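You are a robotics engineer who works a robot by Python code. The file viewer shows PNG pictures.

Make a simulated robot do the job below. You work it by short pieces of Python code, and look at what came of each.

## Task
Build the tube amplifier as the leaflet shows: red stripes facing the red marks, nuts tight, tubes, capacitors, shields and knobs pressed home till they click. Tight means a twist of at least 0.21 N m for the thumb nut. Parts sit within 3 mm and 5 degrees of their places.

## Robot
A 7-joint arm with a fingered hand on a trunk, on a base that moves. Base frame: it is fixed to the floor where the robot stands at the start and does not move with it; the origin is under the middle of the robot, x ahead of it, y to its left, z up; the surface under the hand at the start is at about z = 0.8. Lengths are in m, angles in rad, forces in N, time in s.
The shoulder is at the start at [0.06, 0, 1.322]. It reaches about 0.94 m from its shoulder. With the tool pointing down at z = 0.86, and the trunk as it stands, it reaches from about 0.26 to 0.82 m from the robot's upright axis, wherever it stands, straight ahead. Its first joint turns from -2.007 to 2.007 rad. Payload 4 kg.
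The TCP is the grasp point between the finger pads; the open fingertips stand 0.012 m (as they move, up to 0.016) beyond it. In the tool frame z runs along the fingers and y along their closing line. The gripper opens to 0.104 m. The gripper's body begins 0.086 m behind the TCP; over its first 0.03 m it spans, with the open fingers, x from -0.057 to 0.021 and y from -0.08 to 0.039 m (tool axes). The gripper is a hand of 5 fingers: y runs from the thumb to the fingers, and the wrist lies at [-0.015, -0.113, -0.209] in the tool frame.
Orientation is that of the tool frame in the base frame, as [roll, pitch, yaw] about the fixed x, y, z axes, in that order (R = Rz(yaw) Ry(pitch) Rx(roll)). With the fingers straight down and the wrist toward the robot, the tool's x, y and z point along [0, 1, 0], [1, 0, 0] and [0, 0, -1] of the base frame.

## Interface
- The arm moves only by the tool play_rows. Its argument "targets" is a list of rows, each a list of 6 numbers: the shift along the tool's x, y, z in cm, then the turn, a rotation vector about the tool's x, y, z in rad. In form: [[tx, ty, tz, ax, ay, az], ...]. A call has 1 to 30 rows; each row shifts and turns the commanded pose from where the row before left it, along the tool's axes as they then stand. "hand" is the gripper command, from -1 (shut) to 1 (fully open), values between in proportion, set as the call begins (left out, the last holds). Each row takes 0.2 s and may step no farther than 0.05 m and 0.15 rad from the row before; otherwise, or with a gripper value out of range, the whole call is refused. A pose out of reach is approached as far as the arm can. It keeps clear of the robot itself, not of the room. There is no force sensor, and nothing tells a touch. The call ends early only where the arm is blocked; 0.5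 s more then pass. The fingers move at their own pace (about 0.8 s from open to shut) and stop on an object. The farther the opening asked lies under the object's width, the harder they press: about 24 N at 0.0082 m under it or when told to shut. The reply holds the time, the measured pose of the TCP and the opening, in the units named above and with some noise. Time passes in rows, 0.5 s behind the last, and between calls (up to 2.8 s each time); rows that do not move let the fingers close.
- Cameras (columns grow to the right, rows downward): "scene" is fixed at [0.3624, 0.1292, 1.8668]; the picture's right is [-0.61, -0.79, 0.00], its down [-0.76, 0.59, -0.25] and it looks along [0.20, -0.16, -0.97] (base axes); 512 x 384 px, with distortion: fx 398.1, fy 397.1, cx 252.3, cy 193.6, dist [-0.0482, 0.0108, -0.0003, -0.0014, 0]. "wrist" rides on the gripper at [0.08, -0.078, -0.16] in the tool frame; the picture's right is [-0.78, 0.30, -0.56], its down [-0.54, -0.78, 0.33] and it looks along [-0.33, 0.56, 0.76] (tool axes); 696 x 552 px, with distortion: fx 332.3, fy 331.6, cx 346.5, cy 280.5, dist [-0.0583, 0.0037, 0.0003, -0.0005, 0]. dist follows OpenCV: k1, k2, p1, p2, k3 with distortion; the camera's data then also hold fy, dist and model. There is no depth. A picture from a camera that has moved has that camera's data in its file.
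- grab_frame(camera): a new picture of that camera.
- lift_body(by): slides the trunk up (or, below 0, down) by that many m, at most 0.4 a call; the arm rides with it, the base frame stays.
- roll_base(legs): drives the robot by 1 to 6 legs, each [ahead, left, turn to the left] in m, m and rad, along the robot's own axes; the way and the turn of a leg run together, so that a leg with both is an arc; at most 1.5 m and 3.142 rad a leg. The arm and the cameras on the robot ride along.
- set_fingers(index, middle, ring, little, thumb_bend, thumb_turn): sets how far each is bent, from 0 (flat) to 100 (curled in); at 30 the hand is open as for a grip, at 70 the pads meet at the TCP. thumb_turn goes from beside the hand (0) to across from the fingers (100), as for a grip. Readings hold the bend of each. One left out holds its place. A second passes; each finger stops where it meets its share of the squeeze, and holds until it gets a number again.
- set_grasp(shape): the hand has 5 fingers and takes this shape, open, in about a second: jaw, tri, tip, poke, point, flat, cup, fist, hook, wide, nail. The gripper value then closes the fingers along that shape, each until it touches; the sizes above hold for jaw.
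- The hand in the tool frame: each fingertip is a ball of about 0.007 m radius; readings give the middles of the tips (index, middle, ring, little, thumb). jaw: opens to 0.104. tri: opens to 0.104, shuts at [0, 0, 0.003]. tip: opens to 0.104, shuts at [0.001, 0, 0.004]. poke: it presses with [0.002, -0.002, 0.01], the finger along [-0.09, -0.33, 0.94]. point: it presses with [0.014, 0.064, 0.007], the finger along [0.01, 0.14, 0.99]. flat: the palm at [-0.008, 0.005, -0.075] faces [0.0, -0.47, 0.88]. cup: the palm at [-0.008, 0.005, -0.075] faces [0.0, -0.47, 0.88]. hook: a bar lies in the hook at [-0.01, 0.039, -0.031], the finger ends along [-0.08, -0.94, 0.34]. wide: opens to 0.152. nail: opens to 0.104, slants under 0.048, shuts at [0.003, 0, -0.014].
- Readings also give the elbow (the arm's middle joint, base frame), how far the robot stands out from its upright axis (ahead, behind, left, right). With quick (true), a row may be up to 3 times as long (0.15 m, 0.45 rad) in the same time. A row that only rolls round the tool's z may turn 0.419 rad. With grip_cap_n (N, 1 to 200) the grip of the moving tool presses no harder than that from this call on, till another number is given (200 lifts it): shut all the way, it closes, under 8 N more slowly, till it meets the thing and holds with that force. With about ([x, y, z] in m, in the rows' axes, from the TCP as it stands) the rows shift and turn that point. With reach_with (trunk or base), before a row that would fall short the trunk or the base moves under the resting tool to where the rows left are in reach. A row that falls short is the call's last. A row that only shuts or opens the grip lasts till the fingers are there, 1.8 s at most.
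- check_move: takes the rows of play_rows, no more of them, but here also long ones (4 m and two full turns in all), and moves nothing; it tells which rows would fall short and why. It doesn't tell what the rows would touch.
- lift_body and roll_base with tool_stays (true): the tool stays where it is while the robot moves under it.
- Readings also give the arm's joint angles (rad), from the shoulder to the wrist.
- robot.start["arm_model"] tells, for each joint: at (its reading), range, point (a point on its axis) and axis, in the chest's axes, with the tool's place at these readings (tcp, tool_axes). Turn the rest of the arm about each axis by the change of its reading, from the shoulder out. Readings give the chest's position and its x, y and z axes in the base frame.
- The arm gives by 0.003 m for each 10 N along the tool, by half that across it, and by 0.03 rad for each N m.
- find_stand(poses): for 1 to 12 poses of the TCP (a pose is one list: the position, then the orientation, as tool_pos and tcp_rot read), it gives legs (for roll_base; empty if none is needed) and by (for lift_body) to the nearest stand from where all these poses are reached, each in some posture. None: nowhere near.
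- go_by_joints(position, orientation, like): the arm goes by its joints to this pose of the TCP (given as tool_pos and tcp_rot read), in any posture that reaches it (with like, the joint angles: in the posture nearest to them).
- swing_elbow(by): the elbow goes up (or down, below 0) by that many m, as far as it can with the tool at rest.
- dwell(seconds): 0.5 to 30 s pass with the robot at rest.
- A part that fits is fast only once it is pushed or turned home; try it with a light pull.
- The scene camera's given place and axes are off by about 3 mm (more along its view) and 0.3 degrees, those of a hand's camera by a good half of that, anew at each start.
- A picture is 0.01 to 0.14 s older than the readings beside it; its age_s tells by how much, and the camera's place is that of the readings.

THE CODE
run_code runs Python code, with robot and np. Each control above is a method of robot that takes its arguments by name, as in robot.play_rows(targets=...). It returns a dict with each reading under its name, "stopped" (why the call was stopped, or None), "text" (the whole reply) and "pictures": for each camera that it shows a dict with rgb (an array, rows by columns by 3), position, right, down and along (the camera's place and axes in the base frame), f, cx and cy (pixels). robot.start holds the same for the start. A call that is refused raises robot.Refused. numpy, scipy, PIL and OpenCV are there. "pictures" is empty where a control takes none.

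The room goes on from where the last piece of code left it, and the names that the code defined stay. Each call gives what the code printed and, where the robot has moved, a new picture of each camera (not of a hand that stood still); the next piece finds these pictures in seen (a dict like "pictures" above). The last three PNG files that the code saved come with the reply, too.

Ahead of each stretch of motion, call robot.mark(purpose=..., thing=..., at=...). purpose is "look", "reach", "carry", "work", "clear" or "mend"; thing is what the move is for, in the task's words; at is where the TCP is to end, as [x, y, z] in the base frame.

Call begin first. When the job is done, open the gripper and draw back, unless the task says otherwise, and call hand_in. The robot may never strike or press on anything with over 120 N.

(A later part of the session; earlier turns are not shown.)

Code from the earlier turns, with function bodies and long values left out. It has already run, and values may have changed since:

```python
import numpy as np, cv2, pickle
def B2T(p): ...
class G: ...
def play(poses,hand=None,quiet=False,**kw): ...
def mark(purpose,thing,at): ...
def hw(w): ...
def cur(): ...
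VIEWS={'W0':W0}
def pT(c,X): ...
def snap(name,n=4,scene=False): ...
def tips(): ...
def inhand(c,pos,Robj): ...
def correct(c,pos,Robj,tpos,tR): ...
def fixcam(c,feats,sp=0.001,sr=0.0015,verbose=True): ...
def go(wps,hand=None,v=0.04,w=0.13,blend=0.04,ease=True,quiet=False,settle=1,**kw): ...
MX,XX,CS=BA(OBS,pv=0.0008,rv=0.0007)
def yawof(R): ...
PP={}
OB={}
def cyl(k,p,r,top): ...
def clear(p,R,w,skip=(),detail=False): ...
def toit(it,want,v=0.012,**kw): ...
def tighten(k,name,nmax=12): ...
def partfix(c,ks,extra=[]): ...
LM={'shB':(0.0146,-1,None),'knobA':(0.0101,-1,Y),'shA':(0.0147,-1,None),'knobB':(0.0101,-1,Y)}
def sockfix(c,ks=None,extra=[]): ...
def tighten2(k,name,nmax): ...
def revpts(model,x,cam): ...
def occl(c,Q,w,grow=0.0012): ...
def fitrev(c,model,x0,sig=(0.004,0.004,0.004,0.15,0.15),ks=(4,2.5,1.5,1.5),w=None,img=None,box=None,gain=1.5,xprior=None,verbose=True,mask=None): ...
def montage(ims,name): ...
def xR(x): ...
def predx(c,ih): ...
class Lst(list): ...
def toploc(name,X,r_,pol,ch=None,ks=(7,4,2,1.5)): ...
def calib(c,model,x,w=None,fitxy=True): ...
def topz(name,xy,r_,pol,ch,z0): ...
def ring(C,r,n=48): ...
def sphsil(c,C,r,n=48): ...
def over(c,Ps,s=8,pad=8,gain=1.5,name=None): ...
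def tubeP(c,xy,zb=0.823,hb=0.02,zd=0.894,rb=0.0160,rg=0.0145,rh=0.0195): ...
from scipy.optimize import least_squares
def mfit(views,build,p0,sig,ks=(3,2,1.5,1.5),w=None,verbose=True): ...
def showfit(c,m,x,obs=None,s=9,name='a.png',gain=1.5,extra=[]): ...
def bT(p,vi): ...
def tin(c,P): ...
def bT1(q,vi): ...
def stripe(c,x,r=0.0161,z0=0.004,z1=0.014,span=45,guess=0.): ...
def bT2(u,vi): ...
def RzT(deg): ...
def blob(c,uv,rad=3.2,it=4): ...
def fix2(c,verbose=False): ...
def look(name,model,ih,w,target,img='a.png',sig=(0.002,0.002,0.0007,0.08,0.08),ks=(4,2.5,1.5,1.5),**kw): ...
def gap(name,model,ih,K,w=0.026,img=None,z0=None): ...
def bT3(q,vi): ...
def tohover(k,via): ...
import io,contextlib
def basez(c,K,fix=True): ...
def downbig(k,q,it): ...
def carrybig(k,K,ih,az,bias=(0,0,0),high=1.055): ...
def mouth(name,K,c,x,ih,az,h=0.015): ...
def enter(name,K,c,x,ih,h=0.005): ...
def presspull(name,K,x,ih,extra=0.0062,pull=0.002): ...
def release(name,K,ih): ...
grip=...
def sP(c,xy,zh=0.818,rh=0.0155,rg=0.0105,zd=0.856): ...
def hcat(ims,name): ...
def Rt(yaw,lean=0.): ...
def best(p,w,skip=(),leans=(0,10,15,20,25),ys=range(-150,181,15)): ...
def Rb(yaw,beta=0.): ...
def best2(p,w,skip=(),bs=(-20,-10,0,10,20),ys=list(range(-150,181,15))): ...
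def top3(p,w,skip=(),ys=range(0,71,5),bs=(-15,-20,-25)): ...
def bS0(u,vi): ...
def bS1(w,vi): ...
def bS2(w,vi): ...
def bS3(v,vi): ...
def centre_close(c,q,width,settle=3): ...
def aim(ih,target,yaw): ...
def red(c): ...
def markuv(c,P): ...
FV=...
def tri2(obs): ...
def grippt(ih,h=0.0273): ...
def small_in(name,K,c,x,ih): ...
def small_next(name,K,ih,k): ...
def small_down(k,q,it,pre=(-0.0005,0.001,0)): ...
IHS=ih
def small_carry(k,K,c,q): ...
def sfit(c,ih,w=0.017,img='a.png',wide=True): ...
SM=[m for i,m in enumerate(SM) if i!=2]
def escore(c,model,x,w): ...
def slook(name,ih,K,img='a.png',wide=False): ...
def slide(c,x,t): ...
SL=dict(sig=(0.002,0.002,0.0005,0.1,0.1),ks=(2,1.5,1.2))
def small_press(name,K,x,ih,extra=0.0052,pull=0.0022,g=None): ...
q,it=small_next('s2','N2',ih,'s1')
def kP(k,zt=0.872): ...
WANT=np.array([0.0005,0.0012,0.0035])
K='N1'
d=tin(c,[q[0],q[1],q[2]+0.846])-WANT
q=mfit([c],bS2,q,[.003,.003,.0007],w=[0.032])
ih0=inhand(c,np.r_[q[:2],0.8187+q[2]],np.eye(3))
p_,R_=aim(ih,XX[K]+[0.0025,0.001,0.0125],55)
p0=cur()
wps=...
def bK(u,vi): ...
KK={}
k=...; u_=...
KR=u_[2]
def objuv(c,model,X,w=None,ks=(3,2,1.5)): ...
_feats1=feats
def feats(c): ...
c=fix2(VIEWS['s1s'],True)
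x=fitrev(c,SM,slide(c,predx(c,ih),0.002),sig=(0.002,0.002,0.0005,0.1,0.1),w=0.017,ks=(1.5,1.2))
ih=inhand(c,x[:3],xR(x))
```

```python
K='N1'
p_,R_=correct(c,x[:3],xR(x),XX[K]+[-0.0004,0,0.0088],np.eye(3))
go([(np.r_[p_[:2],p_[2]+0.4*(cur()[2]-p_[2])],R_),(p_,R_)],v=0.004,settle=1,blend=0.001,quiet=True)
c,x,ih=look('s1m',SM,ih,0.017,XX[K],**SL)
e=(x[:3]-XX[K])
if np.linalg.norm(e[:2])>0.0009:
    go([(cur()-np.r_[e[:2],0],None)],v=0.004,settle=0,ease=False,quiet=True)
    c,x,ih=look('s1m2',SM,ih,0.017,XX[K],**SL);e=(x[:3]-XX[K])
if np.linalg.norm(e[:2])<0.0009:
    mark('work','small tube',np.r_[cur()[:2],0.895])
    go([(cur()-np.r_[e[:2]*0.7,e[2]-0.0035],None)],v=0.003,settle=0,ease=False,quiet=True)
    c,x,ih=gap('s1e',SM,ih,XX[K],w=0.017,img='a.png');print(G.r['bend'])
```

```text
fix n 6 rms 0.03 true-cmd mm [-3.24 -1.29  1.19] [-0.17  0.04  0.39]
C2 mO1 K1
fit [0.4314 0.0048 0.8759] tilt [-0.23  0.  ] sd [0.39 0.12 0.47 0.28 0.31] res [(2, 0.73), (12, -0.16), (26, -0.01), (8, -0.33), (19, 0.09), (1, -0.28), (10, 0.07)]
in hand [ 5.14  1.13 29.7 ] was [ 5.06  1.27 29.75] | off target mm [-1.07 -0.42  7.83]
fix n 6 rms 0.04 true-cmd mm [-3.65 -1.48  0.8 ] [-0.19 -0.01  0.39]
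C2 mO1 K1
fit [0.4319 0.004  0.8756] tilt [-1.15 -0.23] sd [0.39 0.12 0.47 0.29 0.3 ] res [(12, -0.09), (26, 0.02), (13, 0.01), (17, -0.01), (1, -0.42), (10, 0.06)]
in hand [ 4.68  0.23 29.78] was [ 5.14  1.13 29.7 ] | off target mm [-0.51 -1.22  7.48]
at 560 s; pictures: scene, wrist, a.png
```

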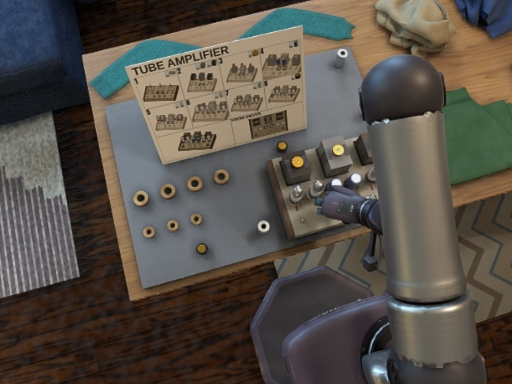

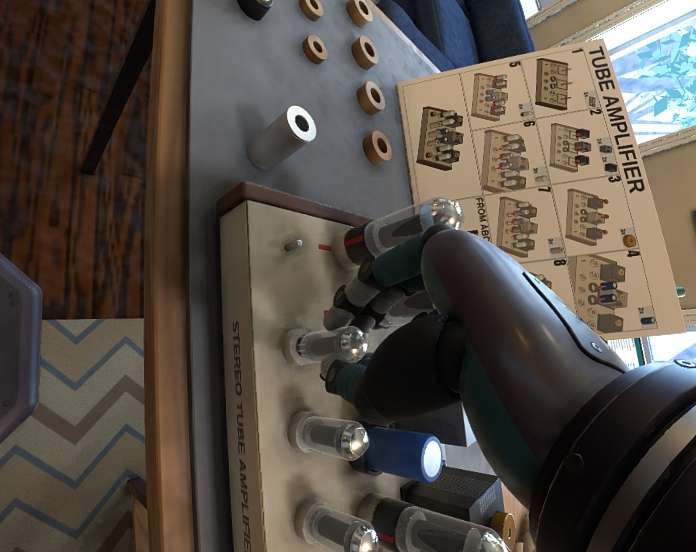

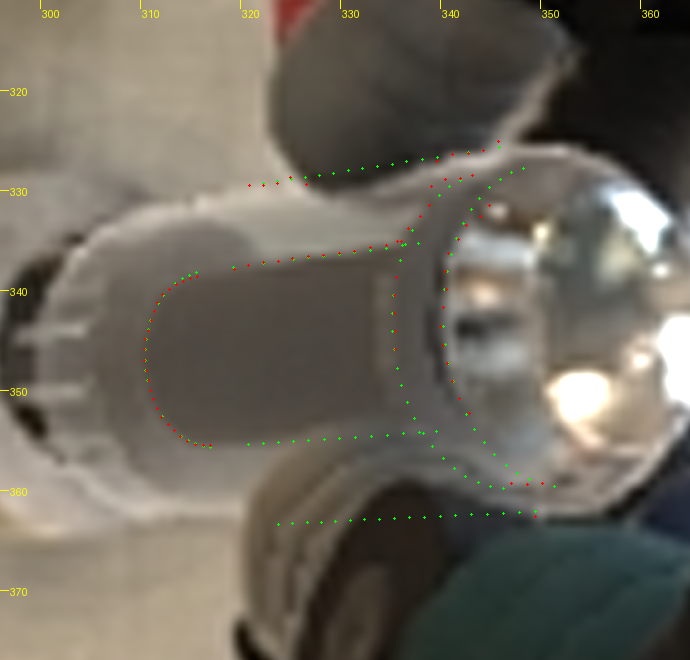

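```python
e=(x[:3]-XX[K])
go([(cur()-np.r_[e[:2],-0.0003],None)],v=0.004,settle=0,ease=False,quiet=True)
c,x,ih=look('s1m3',SM,ih,0.017,XX[K],**SL);e=(x[:3]-XX[K])
if np.linalg.norm(e[:2])<0.0009:
    mark('work','small tube',np.r_[cur()[:2],0.895])
    go([(cur()-np.r_[e[:2]*0.7,e[2]-0.0035],None)],v=0.003,settle=0,ease=False,quiet=True)
    c,x,ih=gap('s1e',SM,ih,XX[K],w=0.017,img='a.png');print(G.r['bend'])
```

```text
fix n 6 rms 0.06 true-cmd mm [-3.73 -1.21  1.03] [-0.18 -0.09  0.43]
C2 mO1 K1
fit [0.4319 0.0057 0.8761] tilt [-0.9   0.04] sd [0.39 0.11 0.47 0.29 0.31] res [(12, -0.16), (26, 0.04), (7, -0.26), (19, 0.06), (1, -0.41), (11, 0.13)]
in hand [ 5.2   0.09 29.66] was [ 4.68  0.23 29.78] | off target mm [-0.56  0.47  8.01]
gap free 4.35 onaxis 4.25 off [-0.08  0.55] tilt [-1.   0.2] | cmd z 0.9006 tool z 0.9024 give 1.73 lat [-3.4 -0.7] inhand z 29.49
[66.0, 65.0, 100.0, 100.0, 64.0, 100.0]
at 562 s; pictures: scene, wrist, a.png
```

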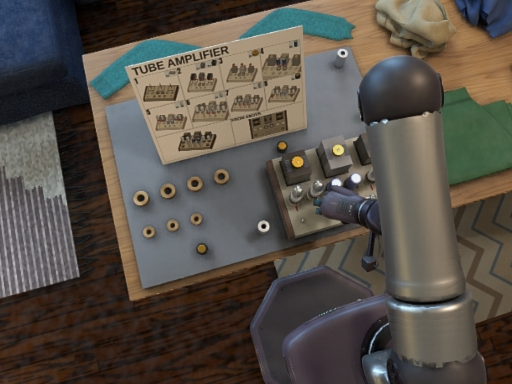

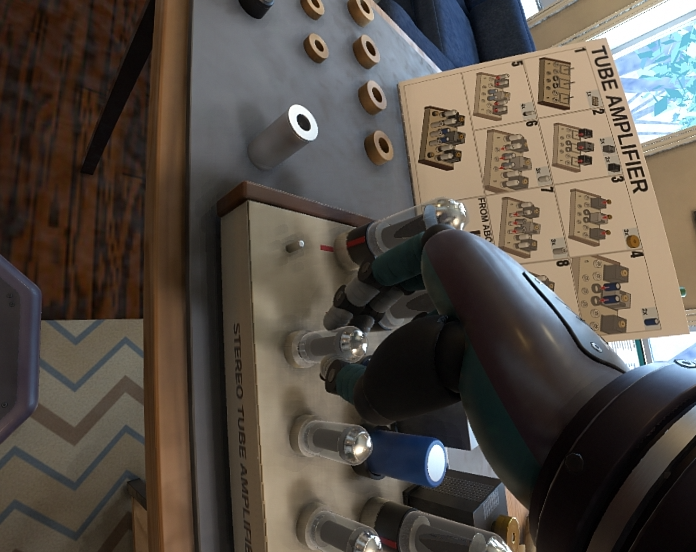

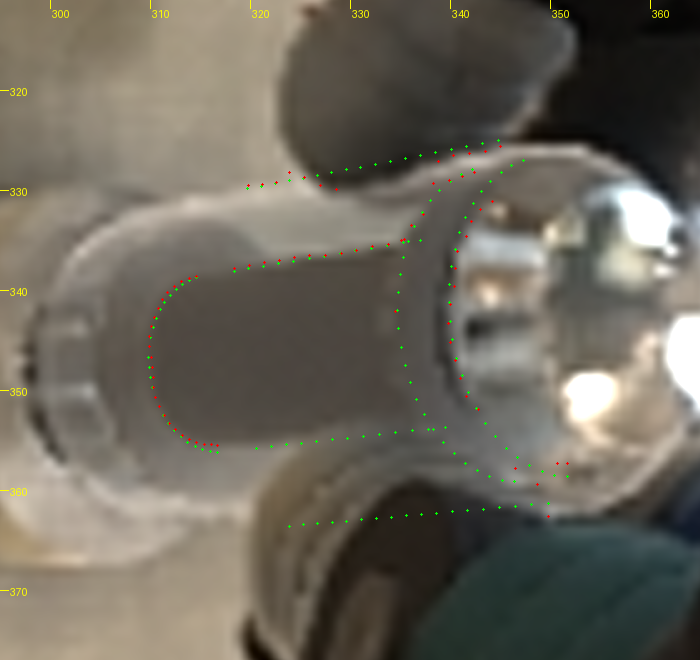

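```python
c,x,ih=small_press('s1','N1',x,ih,pull=0.0022,extra=0.005)
```

```text
gap free -0.10 onaxis 0.20 off [ 0.22 -0.06] tilt [-1.   0.4] | cmd z 0.8913 tool z 0.8975 give 6.20 lat [-3.5 -0.9] inhand z 29.21
gap free 0.99 onaxis -0.90 off [-1.4  -0.09] tilt [-1.1  4.6] | cmd z 0.8997 tool z 0.8994 give -0.26 lat [-3.4 -1.6] inhand z 29.64
[66.0, 66.0, 100.0, 100.0, 64.0, 100.0]
at 564 s; pictures: scene, wrist, a.png, b.png
```

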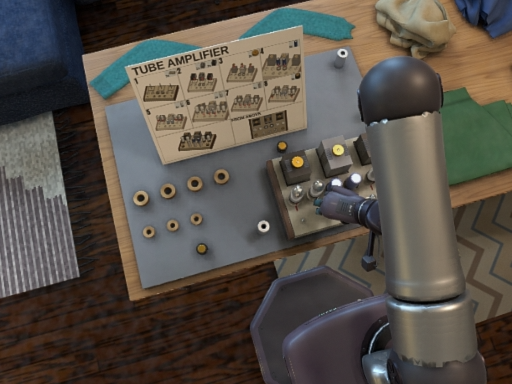

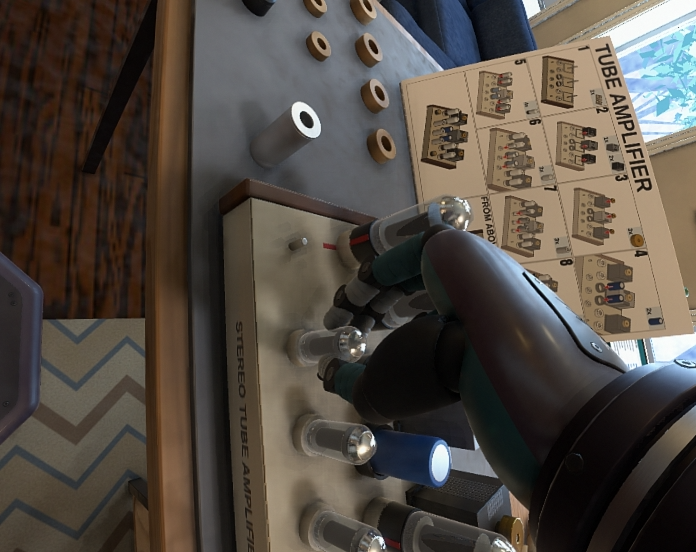

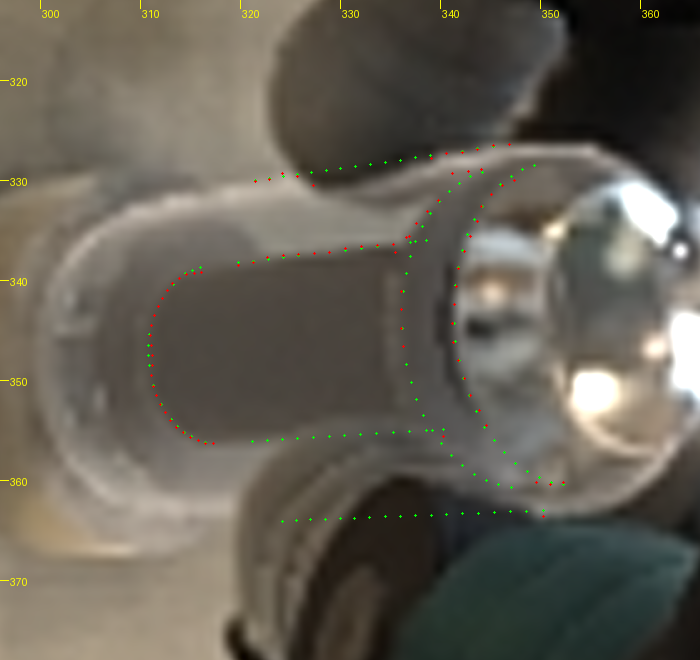

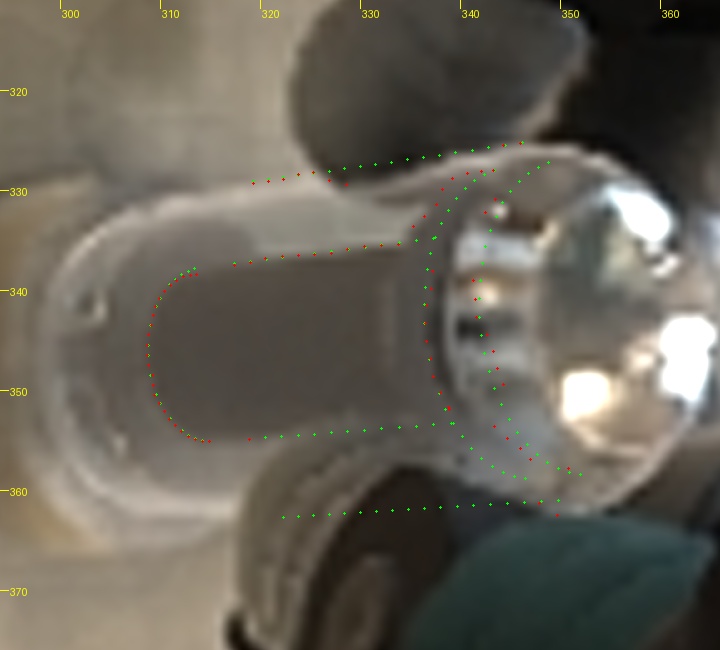

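```python
def onaxis(c,K,model=None,w=0.017,z0=0.):
    return (mfit([c],lambda u,vi:(SM if model is None else model,np.r_[K[:2],K[2]+u[0],0,0]),[z0],[0.002],ks=(2,1.5),w=[w],verbose=False)[0])*1e3
with contextlib.redirect_stdout(io.StringIO()): cc=[fix2(VIEWS[n]) for n in ('s1p','s1u')]
print([onaxis(c_,XX['N1']) for c_ in cc])
cyl('SN1',XX['N1'],0.0105,0.914);G.socks=[]
OBs=dict(OB)
for order in (['N1','N2','N3'],['N1','N3','N2']):
    for k in order:
        print('shield',k);del OB['S'+k];top3(np.r_[XX[k][:2],0.910],0.036,bs=(-10,-20),ys=range(10,71,5));cyl('S'+k,XX[k],0.0147,0.919)
    OB.clear();OB.update(OBs)
for k in ('shA','shB','shC'):
    print(k,PP[k]);top3(np.r_[PP[k][:2],0.859],0.044,[k],bs=(-20,),ys=range(-30,91,10))
```

```text
[np.float64(0.1931831478834153), np.float64(0.26831948783239246)]
shield N1
    b -10 10:-2 15:0 20:-1 25:-1 30:-1 35:0 40:2 45:4 50:7 55:9 60:9 65:6 70:4 | best BO2
    b -20 10:-1 15:-1 20:-1 25:0 30:2 35:4 40:7 45:9 50:11 55:13 60:13 65:13 70:11 | best BO2
shield N2
    b -10 10:6 15:7 20:8 25:9 30:9 35:8 40:8 45:6 50:4 55:2 60:0 65:-1 70:-1 | best C1
    b -20 10:6 15:7 20:9 25:9 30:9 35:8 40:5 45:3 50:1 55:-1 60:-2 65:-3 70:-3 | best C1
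shield N3
    b -10 10:7 15:8 20:7 25:5 30:3 35:2 40:2 45:2 50:3 55:2 60:0 65:-1 70:-1 | best C2
    b -20 10:6 15:7 20:9 25:11 30:10 35:8 40:5 45:3 50:1 55:-1 60:-2 65:-3 70:-3 | best C2
shield N1
    b -10 10:-2 15:0 20:-1 25:-1 30:-1 35:0 40:2 45:4 50:7 55:9 60:9 65:6 70:4 | best BO2
    b -20 10:-1 15:-1 20:-1 25:0 30:2 35:4 40:7 45:9 50:11 55:13 60:13 65:13 70:11 | best BO2
shield N3
    b -10 10:7 15:8 20:7 25:5 30:3 35:2 40:2 45:2 50:3 55:4 60:6 65:5 70:5 | best C2
    b -20 10:6 15:7 20:9 25:11 30:10 35:10 40:11 45:9 50:7 55:5 60:4 65:3 70:3 | best C2
shield N2
    b -10 10:6 15:7 20:8 25:9 30:9 35:8 40:8 45:6 50:4 55:2 60:0 65:-1 70:-1 | best C1
    b -20 10:6 15:7 20:9 25:9 30:9 35:8 40:5 45:3 50:1 55:-1 60:-2 65:-3 70:-3 | best C1
shA [0.4468 0.1763 0.869 ]
    b -20 -30:29 -20:33 -10:37 0:42 10:45 20:40 30:36 40:31 50:26 60:22 70:19 80:17 90:16 | best chassis
shB [ 0.685  -0.2062  0.8683]
    b -20 -30:33 -20:30 -10:25 0:20 10:17 20:17 30:18 40:14 50:4 60:9 70:26 80:43 90:41 | best T3
shC [ 0.8669 -0.1881  0.8681]
    b -20 -30:-31 -20:-28 -10:-21 0:-9 10:12 20:37 30:63 40:88 50:89 60:84 70:84 80:89 90:99 | best shB
at 564 s; pictures: none, as the robot has not moved
```

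```python
p0=cur();mark('clear','small tube',np.r_[p0[:2],0.95]);grip(hw(0.031))
with contextlib.redirect_stdout(io.StringIO()): c=fix2(snap('s1r',3))
print(onaxis(c,XX['N1'],w=0.033),(B2T(c['tool'][0])-cur())*1e3)
RH=Rb(50,-20)
mark('reach','shield',np.r_[PP['shA'][:2],0.859])
s=PP['shA'][:2]+[0.002,0.001]
go([(np.r_[p0[0]-0.002,p0[1],0.945],G.R.copy())],v=0.025,settle=0,quiet=True,ease=False)
go([(np.r_[0.425,0.06,0.975],RH),(np.r_[0.44,0.155,0.955],RH),(np.r_[s,0.92],RH),(np.r_[s,0.893],RH)],hand=hw(0.044),settle=2,blend=0.025)
c=snap('hAh',3)
over(c,[ring(PP['shA'],0.0147),ring(PP['shA'],0.0075),ring(PP['shA']-[0,0,0.06],0.0147)],9,name='a.png');
```

```text
t 565.2 cmd [0.4346 0.0079 0.8997] err mm [-1.17 -1.55  2.19] deg [-0.11  0.05  0.48] w 0.0326 q [ 0.12  1.27 -0.32  2.18 -0.91 -1.1  -0.42] stop None
0.08719323398671194 [-2.6434 -1.5431  1.942 ]
t 568.2 cmd [0.4488 0.1773 0.893 ] err mm [-4.89  0.04 -0.25] deg [0.11 0.04 0.38] w 0.0446 q [-0.36  1.29  0.    2.23 -0.09 -1.1  -0.57] stop None
at 568 s; pictures: scene, wrist, a.png
```

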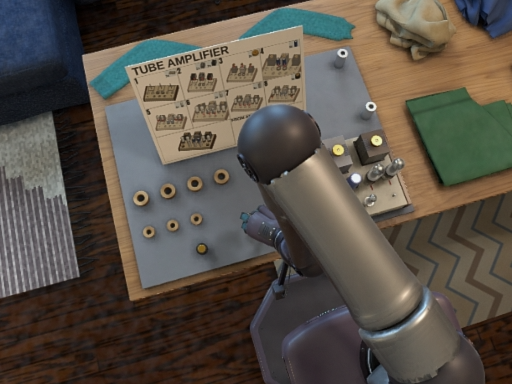

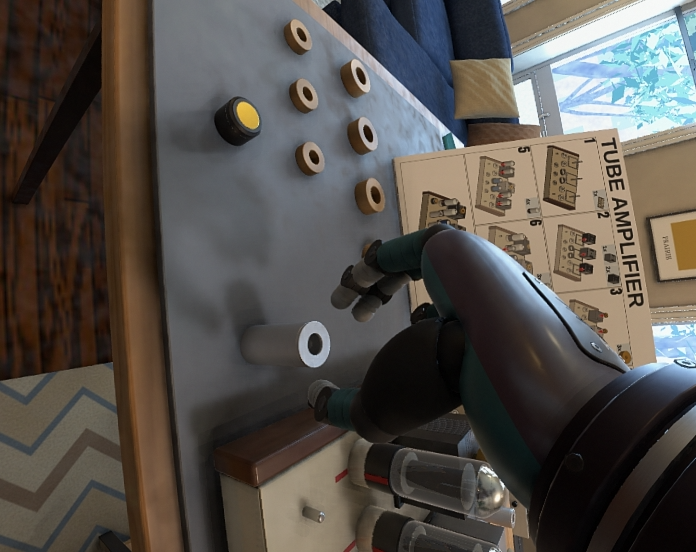

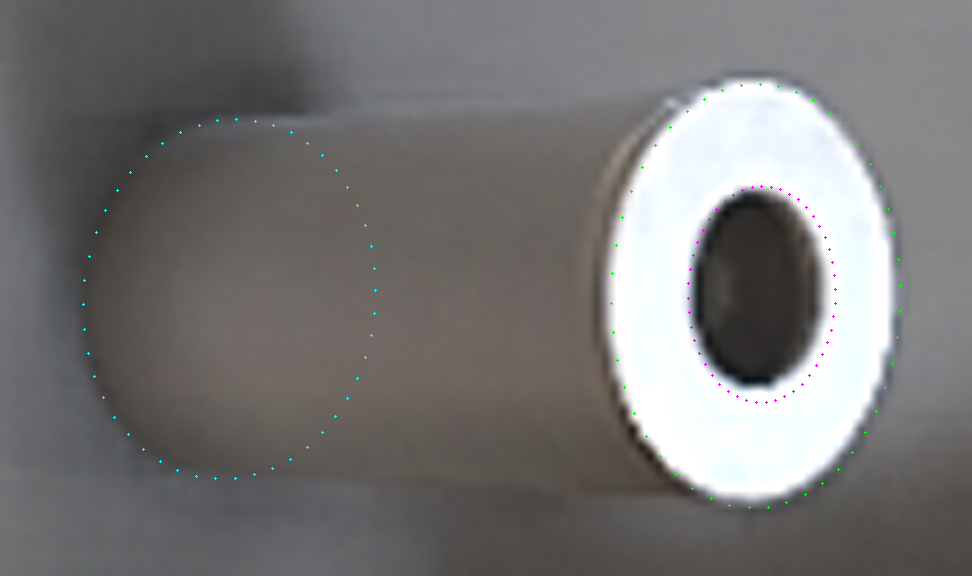

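```python
def bH(u,vi):
    return [('all',0.060,u[3],{'pol':-1,'g':3}),('all',0.060,u[4],{'pol':1,'g':3})],np.r_[u[:2],u[2]-0.060,0,0]
def shloc(c,X,w,sz=0.0007):
    u=mfit([c],bH,[*X,0.0146,0.007],[.003,.003,sz,.0002,.0003],ks=(6,3,1.5,1.5),w=[w]);print(np.round(u,4));return u
HW=np.array([0.0,0.001,0.0035])
uh=shloc(c,PP['shA'],0.045)
it=tin(c,uh[:3]-[0,0,0.0135]);print(it*1e3)
toit(it,HW+[0,0.0005,0],settle=2)
c=snap('hAg',4);uh=shloc(c,uh[:3],0.045);print(tin(c,uh[:3]-[0,0,0.0135])*1e3)
over(c,[ring(uh[:3],uh[3]),ring(uh[:3],uh[4]),ring(uh[:3]-[0,0,0.06],0.0147)],8,name='a.png');
```

```text
res [(48, 0.02, 0.09), (48, 0.0, 0.06)]
[0.4464 0.1767 0.8688 0.0145 0.0068]
[10.5329  1.0939 36.0677]
t 569.7 cmd [0.4495 0.1762 0.8588] err mm [-3.17 -1.5   2.8 ] deg [ 0.14 -0.2   0.43] w 0.0446 q [-0.36  1.39 -0.01  2.15 -0.09 -1.13 -0.56] stop None
res [(48, -0.02, 0.05), (48, -0.0, 0.04)]
[0.449  0.1757 0.8689 0.0146 0.0069]
[0.7899 2.4363 6.3494]
at 570 s; pictures: scene, wrist, a.png
```

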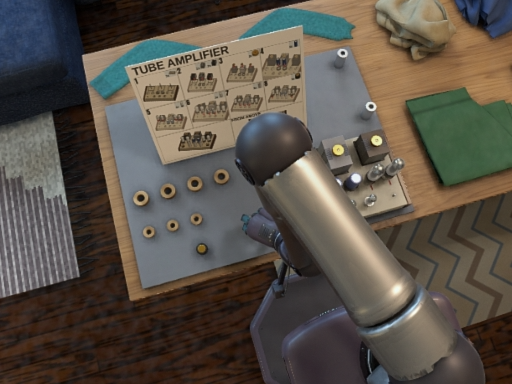

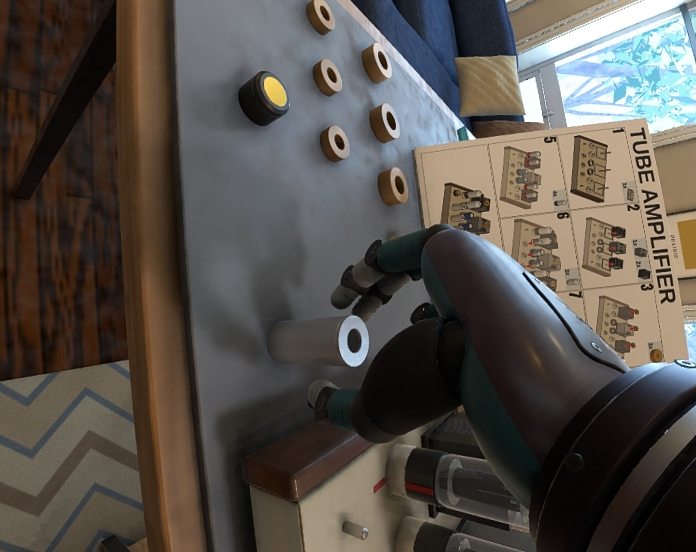

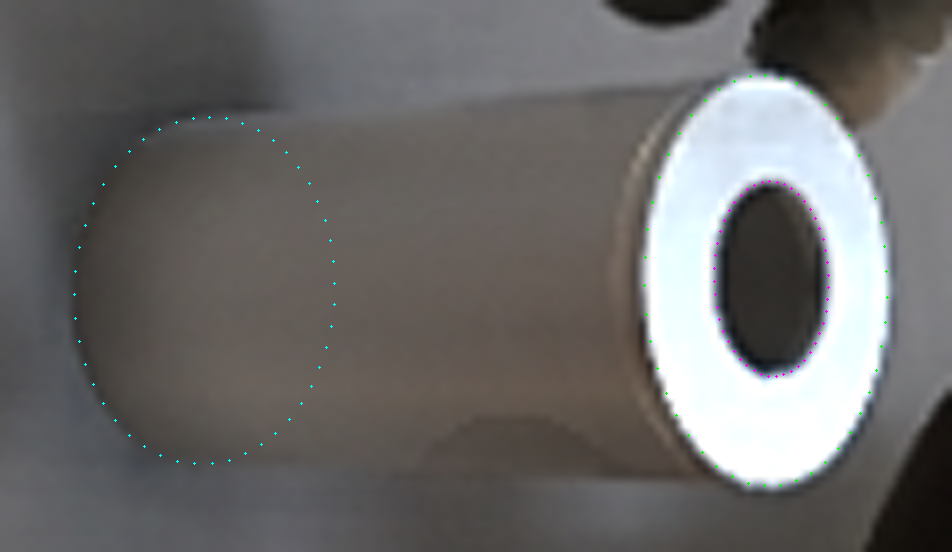

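```python
ca=fix2(VIEWS['hAh']);ua=shloc(ca,PP['shA'],0.045,0.0001)
cb=fix2(VIEWS['hAg']);ub=shloc(cb,uh[:3],0.045,0.0001);print(tin(cb,ub[:3]-[0,0,0.0135])*1e3)
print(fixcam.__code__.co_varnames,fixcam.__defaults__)
```

```text
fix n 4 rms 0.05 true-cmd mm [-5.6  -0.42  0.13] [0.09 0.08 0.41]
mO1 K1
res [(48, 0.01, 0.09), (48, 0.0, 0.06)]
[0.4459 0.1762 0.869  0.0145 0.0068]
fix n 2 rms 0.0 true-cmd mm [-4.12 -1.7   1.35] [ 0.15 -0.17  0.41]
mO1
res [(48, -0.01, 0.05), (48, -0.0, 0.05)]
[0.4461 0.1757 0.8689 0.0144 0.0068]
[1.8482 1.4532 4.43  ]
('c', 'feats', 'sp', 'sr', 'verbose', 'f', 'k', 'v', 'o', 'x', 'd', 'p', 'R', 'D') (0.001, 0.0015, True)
at 570 s; pictures: none, as the robot has not moved
```

```python
d=tin(cb,ub[:3]-[0,0,0.0135])-HW-[0.0003,0,0]
play([(G.p+G.R@d,G.R.copy())],quiet=True)
cb=fix2(snap('hAg2',4));ub=shloc(cb,ub[:3],0.045,0.0001);print(tin(cb,ub[:3]-[0,0,0.0135])*1e3)
ih0=inhand(cb,ub[:3]-[0,0,0.06],np.eye(3));print(ih0[0]*1e3)
grip(hw(0.017));tips();del OB['shA'];LM.pop('shA',None)
mark('carry','shield',np.r_[XX['N1'][:2],0.909])
p_,R_=aim(ih0,np.r_[XX['N1'][:2],0.921]+[0.0025,0.001,-0.001],58);p0=cur()
print(p_,[round(clear(p_+[0,0,dz],R_,0.028,['SN1'])[0]*1e3) for dz in (-0.06,-0.04,-0.02,0)])
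go([(p0+[-0.002,0,0.04],G.R.copy()),(np.r_[0.436,0.15,0.975],G.R.copy()),(p_+[-0.004,0.02,0.012],R_),(p_,R_)],settle=2,blend=0.02)
c=fix2(snap('hAs',4));x=predx(c,ih0)
def shP(x): return [x[:3]+(ring([0,0,z],r))@xR(x).T for z,r in ((0.06,0.0145),(0.06,0.0068),(0,0.0147))]
over(c,shP(x),8,name='a.png');tips()
```

```text
fix n 2 rms 0.0 true-cmd mm [-3.74 -1.39  0.51] [ 0.23 -0.18  0.39]
mO1
res [(48, 0.0, 0.05), (48, -0.01, 0.07)]
[0.4464 0.1757 0.8689 0.0144 0.0068]
[-0.1763  0.6459  2.7756]
[15.7196  0.4126 46.4736]
t 571.7 cmd [0.4489 0.1773 0.8574] err mm [-3.17 -1.12  1.8 ] deg [ 0.22 -0.18  0.41] w 0.022 q [-0.36  1.4  -0.    2.14 -0.09 -1.13 -0.57] stop None
[63.0, 61.0, 99.0, 100.0, 61.0, 100.0] [[0.0091, 0.0166, 0.0023], [-0.0092, 0.0191, 0.003], [-0.0001, -0.0172, 0.0016]]
[0.4337 0.0062 0.969 ] [12, 15, 15, 17]
t 574.1 cmd [0.4337 0.0062 0.969 ] err mm [-1.21 -1.19  1.83] deg [-0.13 -0.11  0.73] w 0.0222 q [ 0.12  1.07 -0.38  2.35 -0.96 -1.14 -0.52] stop None
fix n 8 rms 0.07 true-cmd mm [-2.66 -1.07  1.66] [-0.08 -0.1   0.74]
C2 mO1 mO2 K1
[63.0, 61.0, 100.0, 100.0, 62.0, 100.0] [[0.0089, 0.0162, 0.0031], [-0.0095, 0.0197, 0.0029], [-0.0011, -0.0165, 0.0018]]
at 574 s; pictures: scene, wrist, a.png
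```

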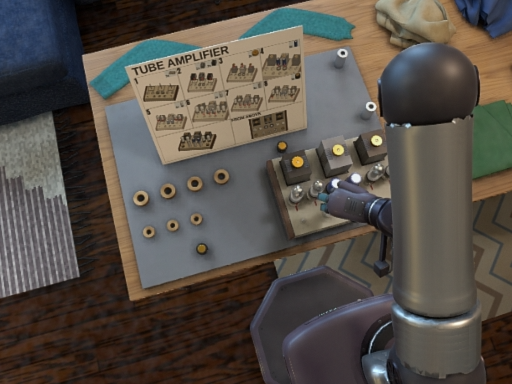

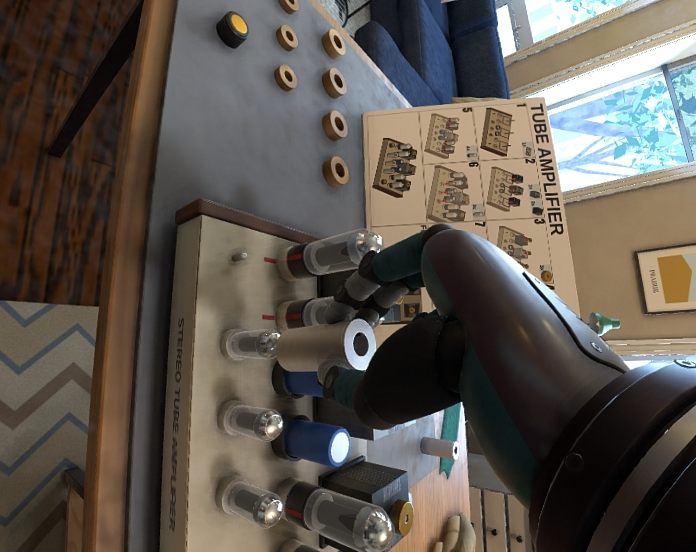

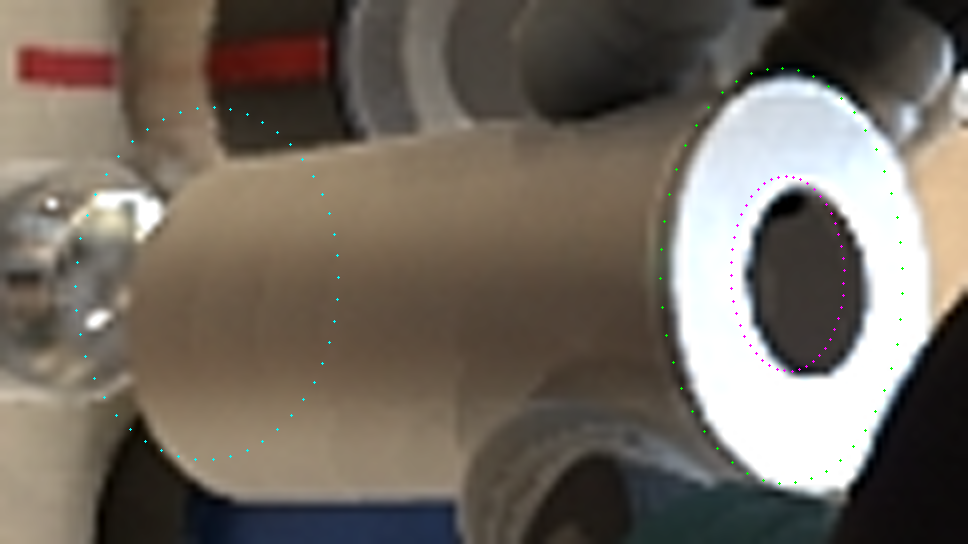

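```python
al=np.vstack([pT(c,P) for P in shP(x)]);o=np.floor(al.min(0)-8)
uvt=o+np.array([808,282])/8-0.5;uvb=o+np.array([258,332])/8-0.5
def from2(c,uvt,uvb,ih0,L=0.06,hg=0.0465):
    g0=ih0[0]+ih0[1][:,2]*hg
    def f(x):
        R=xR(x);i2=inhand(c,x[:3],R);g=i2[0]+i2[1][:,2]*hg
        return np.r_[pT(c,x[:3]+R[:,2]*L)[0]-uvt,pT(c,x[:3])[0]-uvb,(g-g0)/0.002]
    return least_squares(f,predx(c,ih0),x_scale=[1e-3]*3+[0.02]*2).x
x0=from2(c,uvt,uvb,ih0);print(x0,np.degrees(x0[3:]))
SH=[('all',0.060,0.0144,{'pol':-1,'g':4}),('all',0.060,0.0068,{'pol':1,'g':4}),('sil',0.002,0.052,0.0147,{'pol':0,'g':2}),('near',0.0,0.0147,{'pol':0,'g':2})]
x=fitrev(c,SH,x0,sig=(0.002,0.002,0.001,0.1,0.1),w=0.026,ks=(2.5,1.5,1.2),img='a.png');ih=inhand(c,x[:3],xR(x));print(ih[0]*1e3,grippt(ih,0.0465),grippt(ih0,0.0465),(x[:3]-XX['N1'])*1e3)
```

```text
[ 0.436   0.0008  0.9232 -0.0634 -0.0578] [-3.6326 -3.3098]
fit [0.4381 0.0011 0.9221] tilt [-3.21 -3.6 ] sd [0.26 0.07 0.27 0.09 0.17] res [(43, -0.07), (48, 0.08), (14, 0.06), (33, 0.13), (25, 0.0)]
[ 9.0438 -0.0799 48.4695] [-3.2815  0.854   3.6425] [-0.1763  0.6459  2.7756] [ 5.6135 -4.1483 53.9832]
at 574 s; pictures: a.png
```

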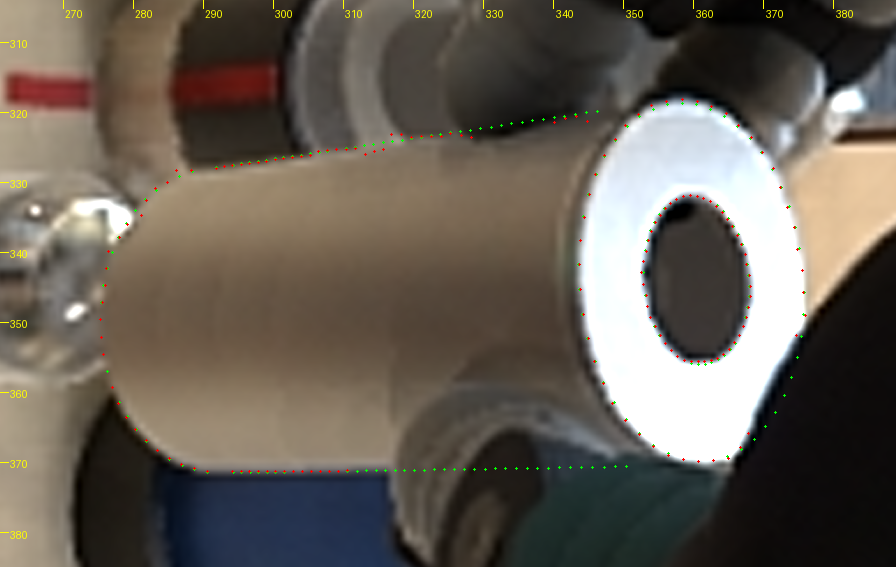

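```python
def hlook(name,ih,K,img='a.png',ks=(3,2,1.5,1.2)):
    c=fix2(snap(name,3));x=fitrev(c,SH,predx(c,ih),sig=(0.002,0.002,0.0008,0.1,0.1),w=0.026,ks=ks,img=img);ih2=inhand(c,x[:3],xR(x))
    print('in hand',np.round(ih2[0]*1e3,2),'grip',np.round(grippt(ih2,0.0465),2),'| bottom z %.4f off'%x[2],np.round((x[:2]-XX[K][:2])*1e3,2),G.r['bend']);return c,x,ih2
K='N1'
p_,R_=correct(c,x[:3],xR(x),np.r_[XX[K][:2],0.916],np.eye(3))
print([round(clear(p_+[0,0,dz],R_,0.028,['SN1'])[0]*1e3) for dz in (-0.057,-0.04,-0.02,0)],yawof(R_))
go([(p_+[0,0,0.003],R_),(p_,R_)],v=0.006,settle=1,blend=0.002)
c,x,ih=hlook('hAm',ih,K)
```

```text
[11, 14, 16, 18] 57.94223480199469
t 575.1 cmd [0.431  0.0077 0.9634] err mm [-1.43 -0.96  0.78] deg [ 0.2  -0.06  0.35] w 0.0216 q [ 0.15  1.07 -0.37  2.3  -1.06 -1.1  -0.41] stop None
fix n 8 rms 0.12 true-cmd mm [-2.33 -1.28  0.68] [ 0.19 -0.05  0.39]
C2 mO1 mO2 K1
fit [0.4329 0.0046 0.9147] tilt [-0.74 -0.58] sd [0.26 0.07 0.28 0.09 0.17] res [(44, -0.11), (48, 0.03), (14, 0.14), (35, 0.18), (23, -0.07)]
in hand [ 8.44 -0.51 48.83] grip [-3.04  0.8   3.79] | bottom z 0.9147 off [ 0.48 -0.66] [63.0, 61.0, 100.0, 100.0, 62.0, 100.0]
at 575 s; pictures: scene, wrist, a.png
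```

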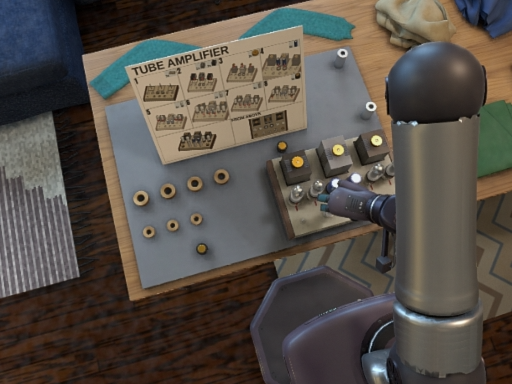

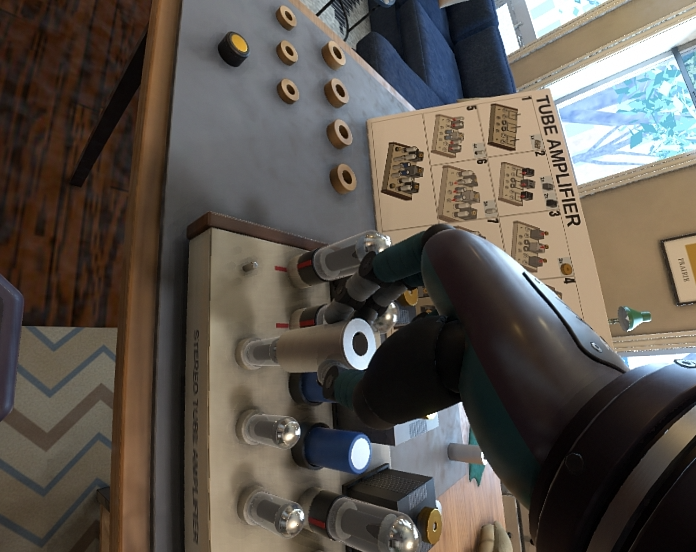

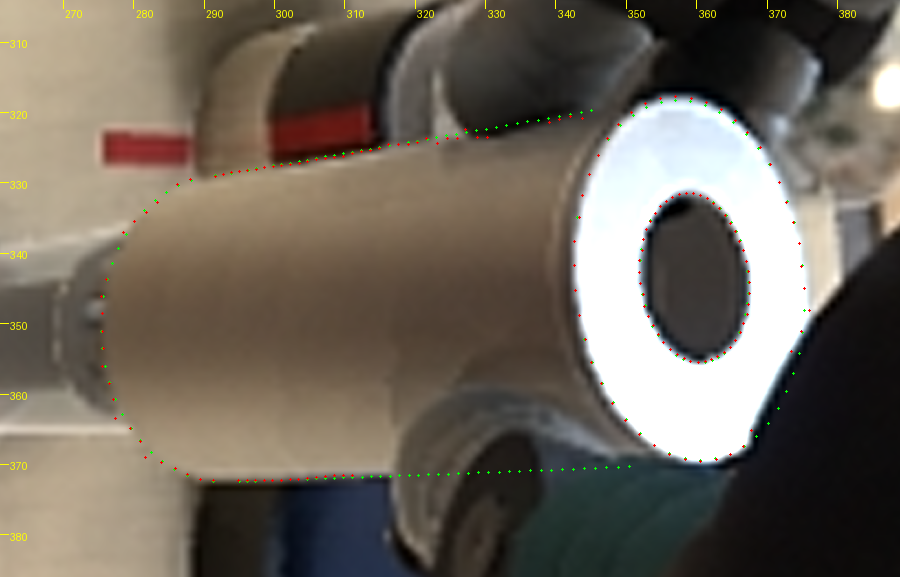

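```python
p_,R_=correct(c,x[:3],xR(x),np.r_[XX[K][:2],0.8715],np.eye(3))
go([(np.r_[p_[:2],cur()[2]-0.005],R_),(p_,R_)],v=0.010,settle=1,blend=0.002)
c,x,ih=hlook('hAn',ih,K)
```

```text
t 576.6 cmd [0.431  0.0078 0.9202] err mm [-2.32 -0.97  2.4 ] deg [ 0.22 -0.23  0.38] w 0.0218 q [ 0.17  1.22 -0.33  2.22 -1.   -1.13 -0.46] stop None
fix n 8 rms 0.08 true-cmd mm [-3.64 -1.31  1.59] [ 0.16 -0.15  0.43]
C2 mO1 mO2 K1
fit [0.4316 0.0052 0.8727] tilt [ 0.33 -0.82] sd [0.27 0.1  0.3  0.12 0.17] res [(42, -0.05), (48, 0.01), (11, -0.0), (17, 0.06), (23, 0.0)]
in hand [ 8.07 -0.24 48.63] grip [-3.08  0.51  3.49] | bottom z 0.8727 off [-0.83  0.01] [63.0, 61.0, 100.0, 100.0, 62.0, 100.0]
at 577 s; pictures: scene, wrist, a.png
```

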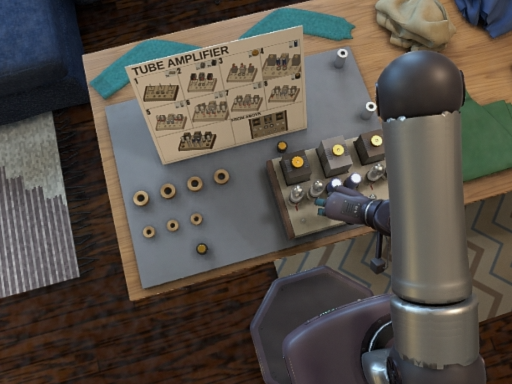

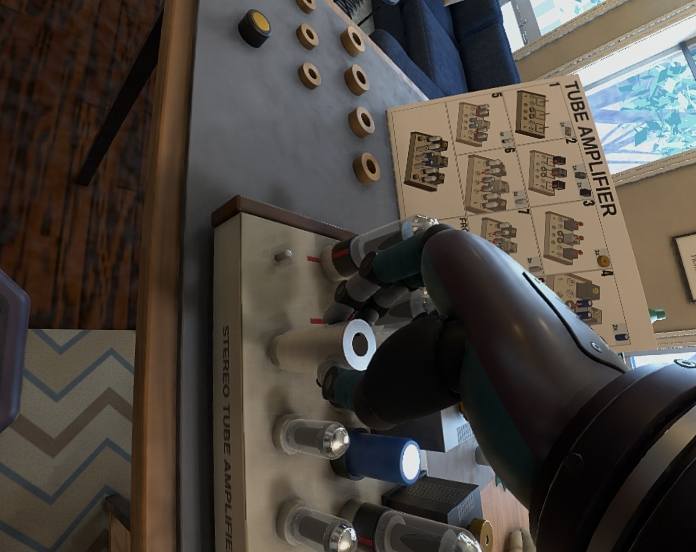

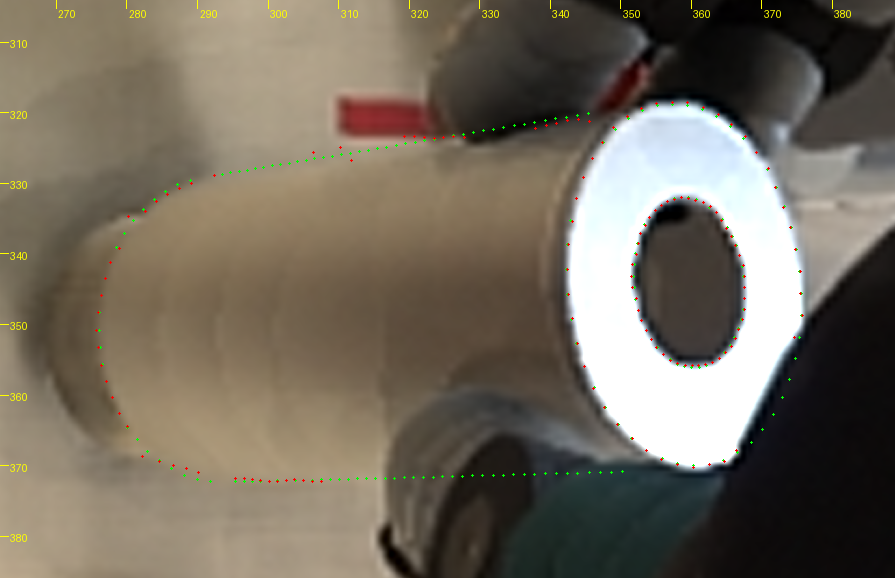

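```python
mark('work','shield',np.r_[cur()[:2],0.903])
p_,R_=correct(c,x[:3],xR(x),np.r_[XX[K][:2]+[0.0002,0],0.8635],np.eye(3))
go([(np.r_[p_[:2],cur()[2]-0.002],R_),(p_,R_)],v=0.004,settle=0,blend=0.001,quiet=True)
c,x,ih=hlook('hAe',ih,K)
```

```text
fix n 8 rms 0.06 true-cmd mm [-3.43 -0.8   1.18] [ 0.08 -0.26  0.42]
C2 mO1 mO2 K1
fit [0.4338 0.0052 0.8625] tilt [-0.4  -0.16] sd [0.26 0.09 0.3  0.1  0.17] res [(42, -0.11), (48, -0.02), (13, 0.26), (34, 0.44), (26, -0.07)]
in hand [ 7.28 -0.18 49.39] grip [-3.7   0.77  4.22] | bottom z 0.8625 off [ 1.33 -0.02] [63.0, 61.0, 100.0, 100.0, 62.0, 100.0]
at 578 s; pictures: scene, wrist, a.png
```

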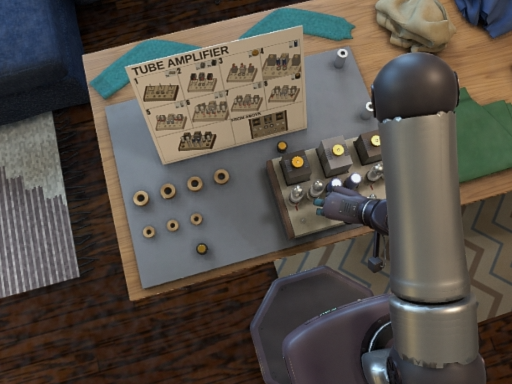

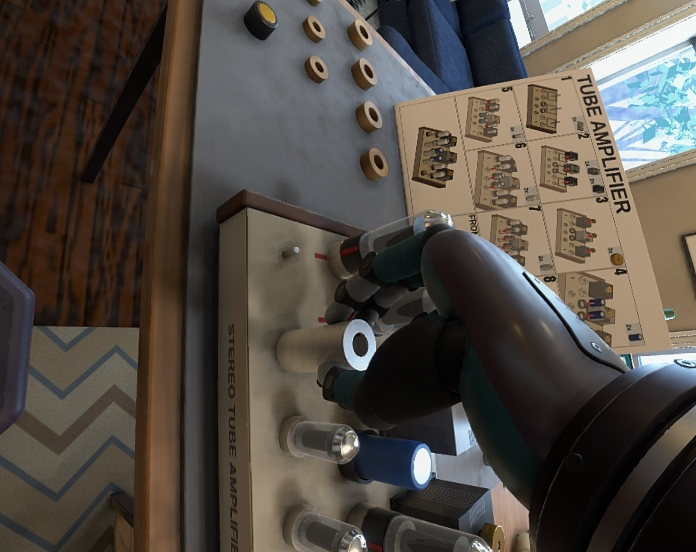

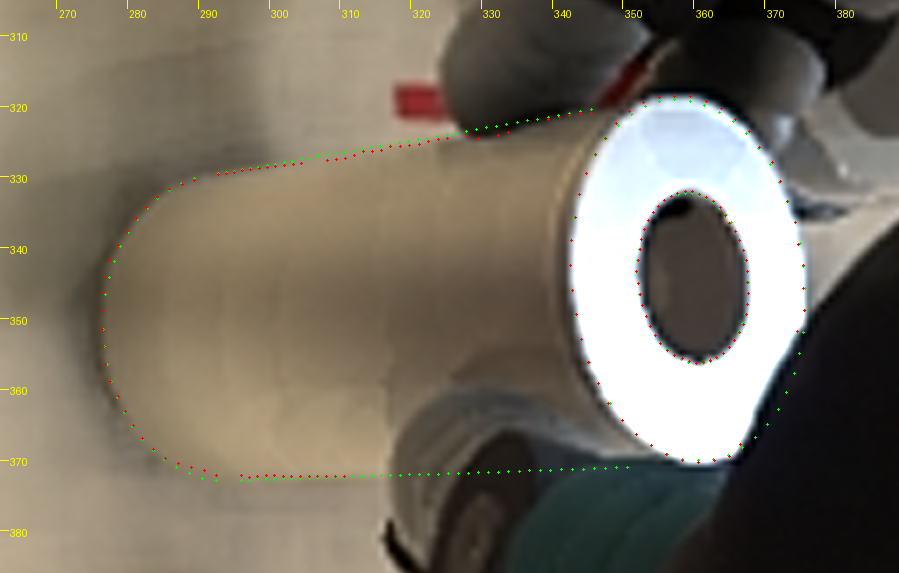

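```python
SH[2]=('sil',0.002,0.052,0.01455,{'pol':0,'g':2});SH[3]=('near',0.0,0.01455,{'pol':0,'g':2})
def htop(name,K,z0,w=0.026,c=None):
    with contextlib.redirect_stdout(io.StringIO()):
        if c is None: c=fix2(snap(name,3))
        v=mfit([c],lambda u,vi:(SH[:2],np.r_[XX[K][:2]+[0,u[1]],u[0]-0.06,0,0]),[z0,0],[0.004,0.001],ks=(5,3,1.5,1.5),w=[w],verbose=False)
    tp=B2T(c['tool'][0]);print('top z %.4f l off %.2f n %d | cmd z %.4f tool z %.4f give %.2f top-tool %.2f'%(v[0],v[1]*1e3,sum(o[2].sum() for o in mfit.obs[0]),cur()[2],tp[2],(tp[2]-cur()[2])*1e3,(v[0]-tp[2])*1e3),'lat',np.round((tp-cur())[:2]*1e3,1));return c,v[0],tp[2]
c,zt,tz=htop('',K,0.9235,c=c)
for i,dz in enumerate((zt-0.9193+0.0025,0.003)):
    go([(cur()+[0,0,-dz],None)],v=0.004,settle=0,ease=False,quiet=True)
    c,zt,tz=htop('hAp%d'%i,K,0.9195)
```

```text
top z 0.9235 l off 0.45 n 91 | cmd z 0.9110 tool z 0.9122 give 1.18 top-tool 11.32 lat [-3.4 -0.8]
top z 0.9194 l off 0.10 n 89 | cmd z 0.9043 tool z 0.9079 give 3.65 top-tool 11.48 lat [-4.2 -1. ]
top z 0.9193 l off 0.14 n 85 | cmd z 0.9013 tool z 0.9061 give 4.83 top-tool 13.16 lat [-4.1 -0.3]
at 580 s; pictures: scene, wrist
```

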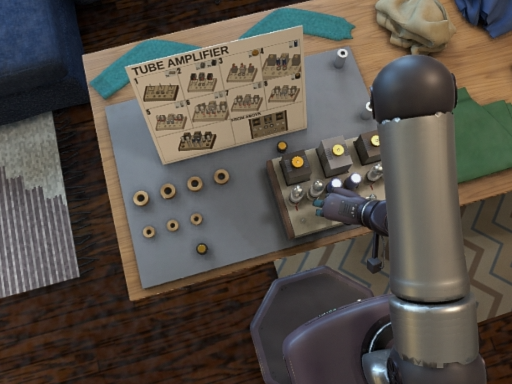

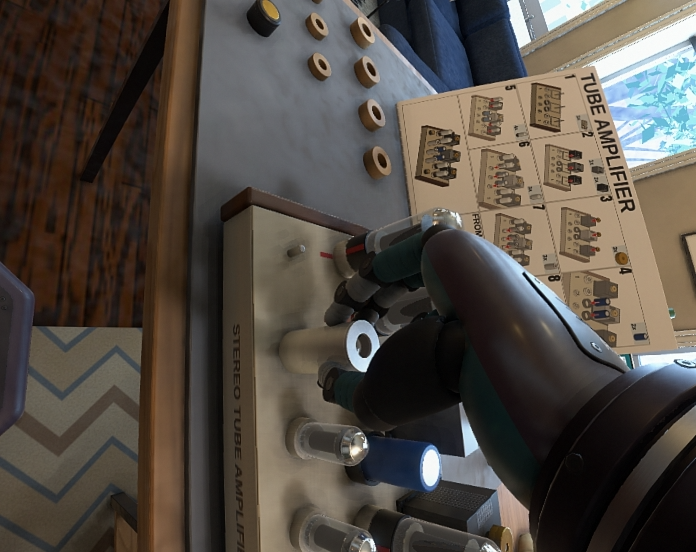

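```python
go([(np.r_[cur()[:2],tz+0.0018],None)],v=0.005,settle=0,ease=False,quiet=True)
c,zt,tz=htop('hAu',K,0.9195)
```

```text
top z 0.9195 l off 0.06 n 88 | cmd z 0.9079 tool z 0.9080 give 0.02 top-tool 11.55 lat [-4.  -0.6]
at 581 s; pictures: scene, wrist
```

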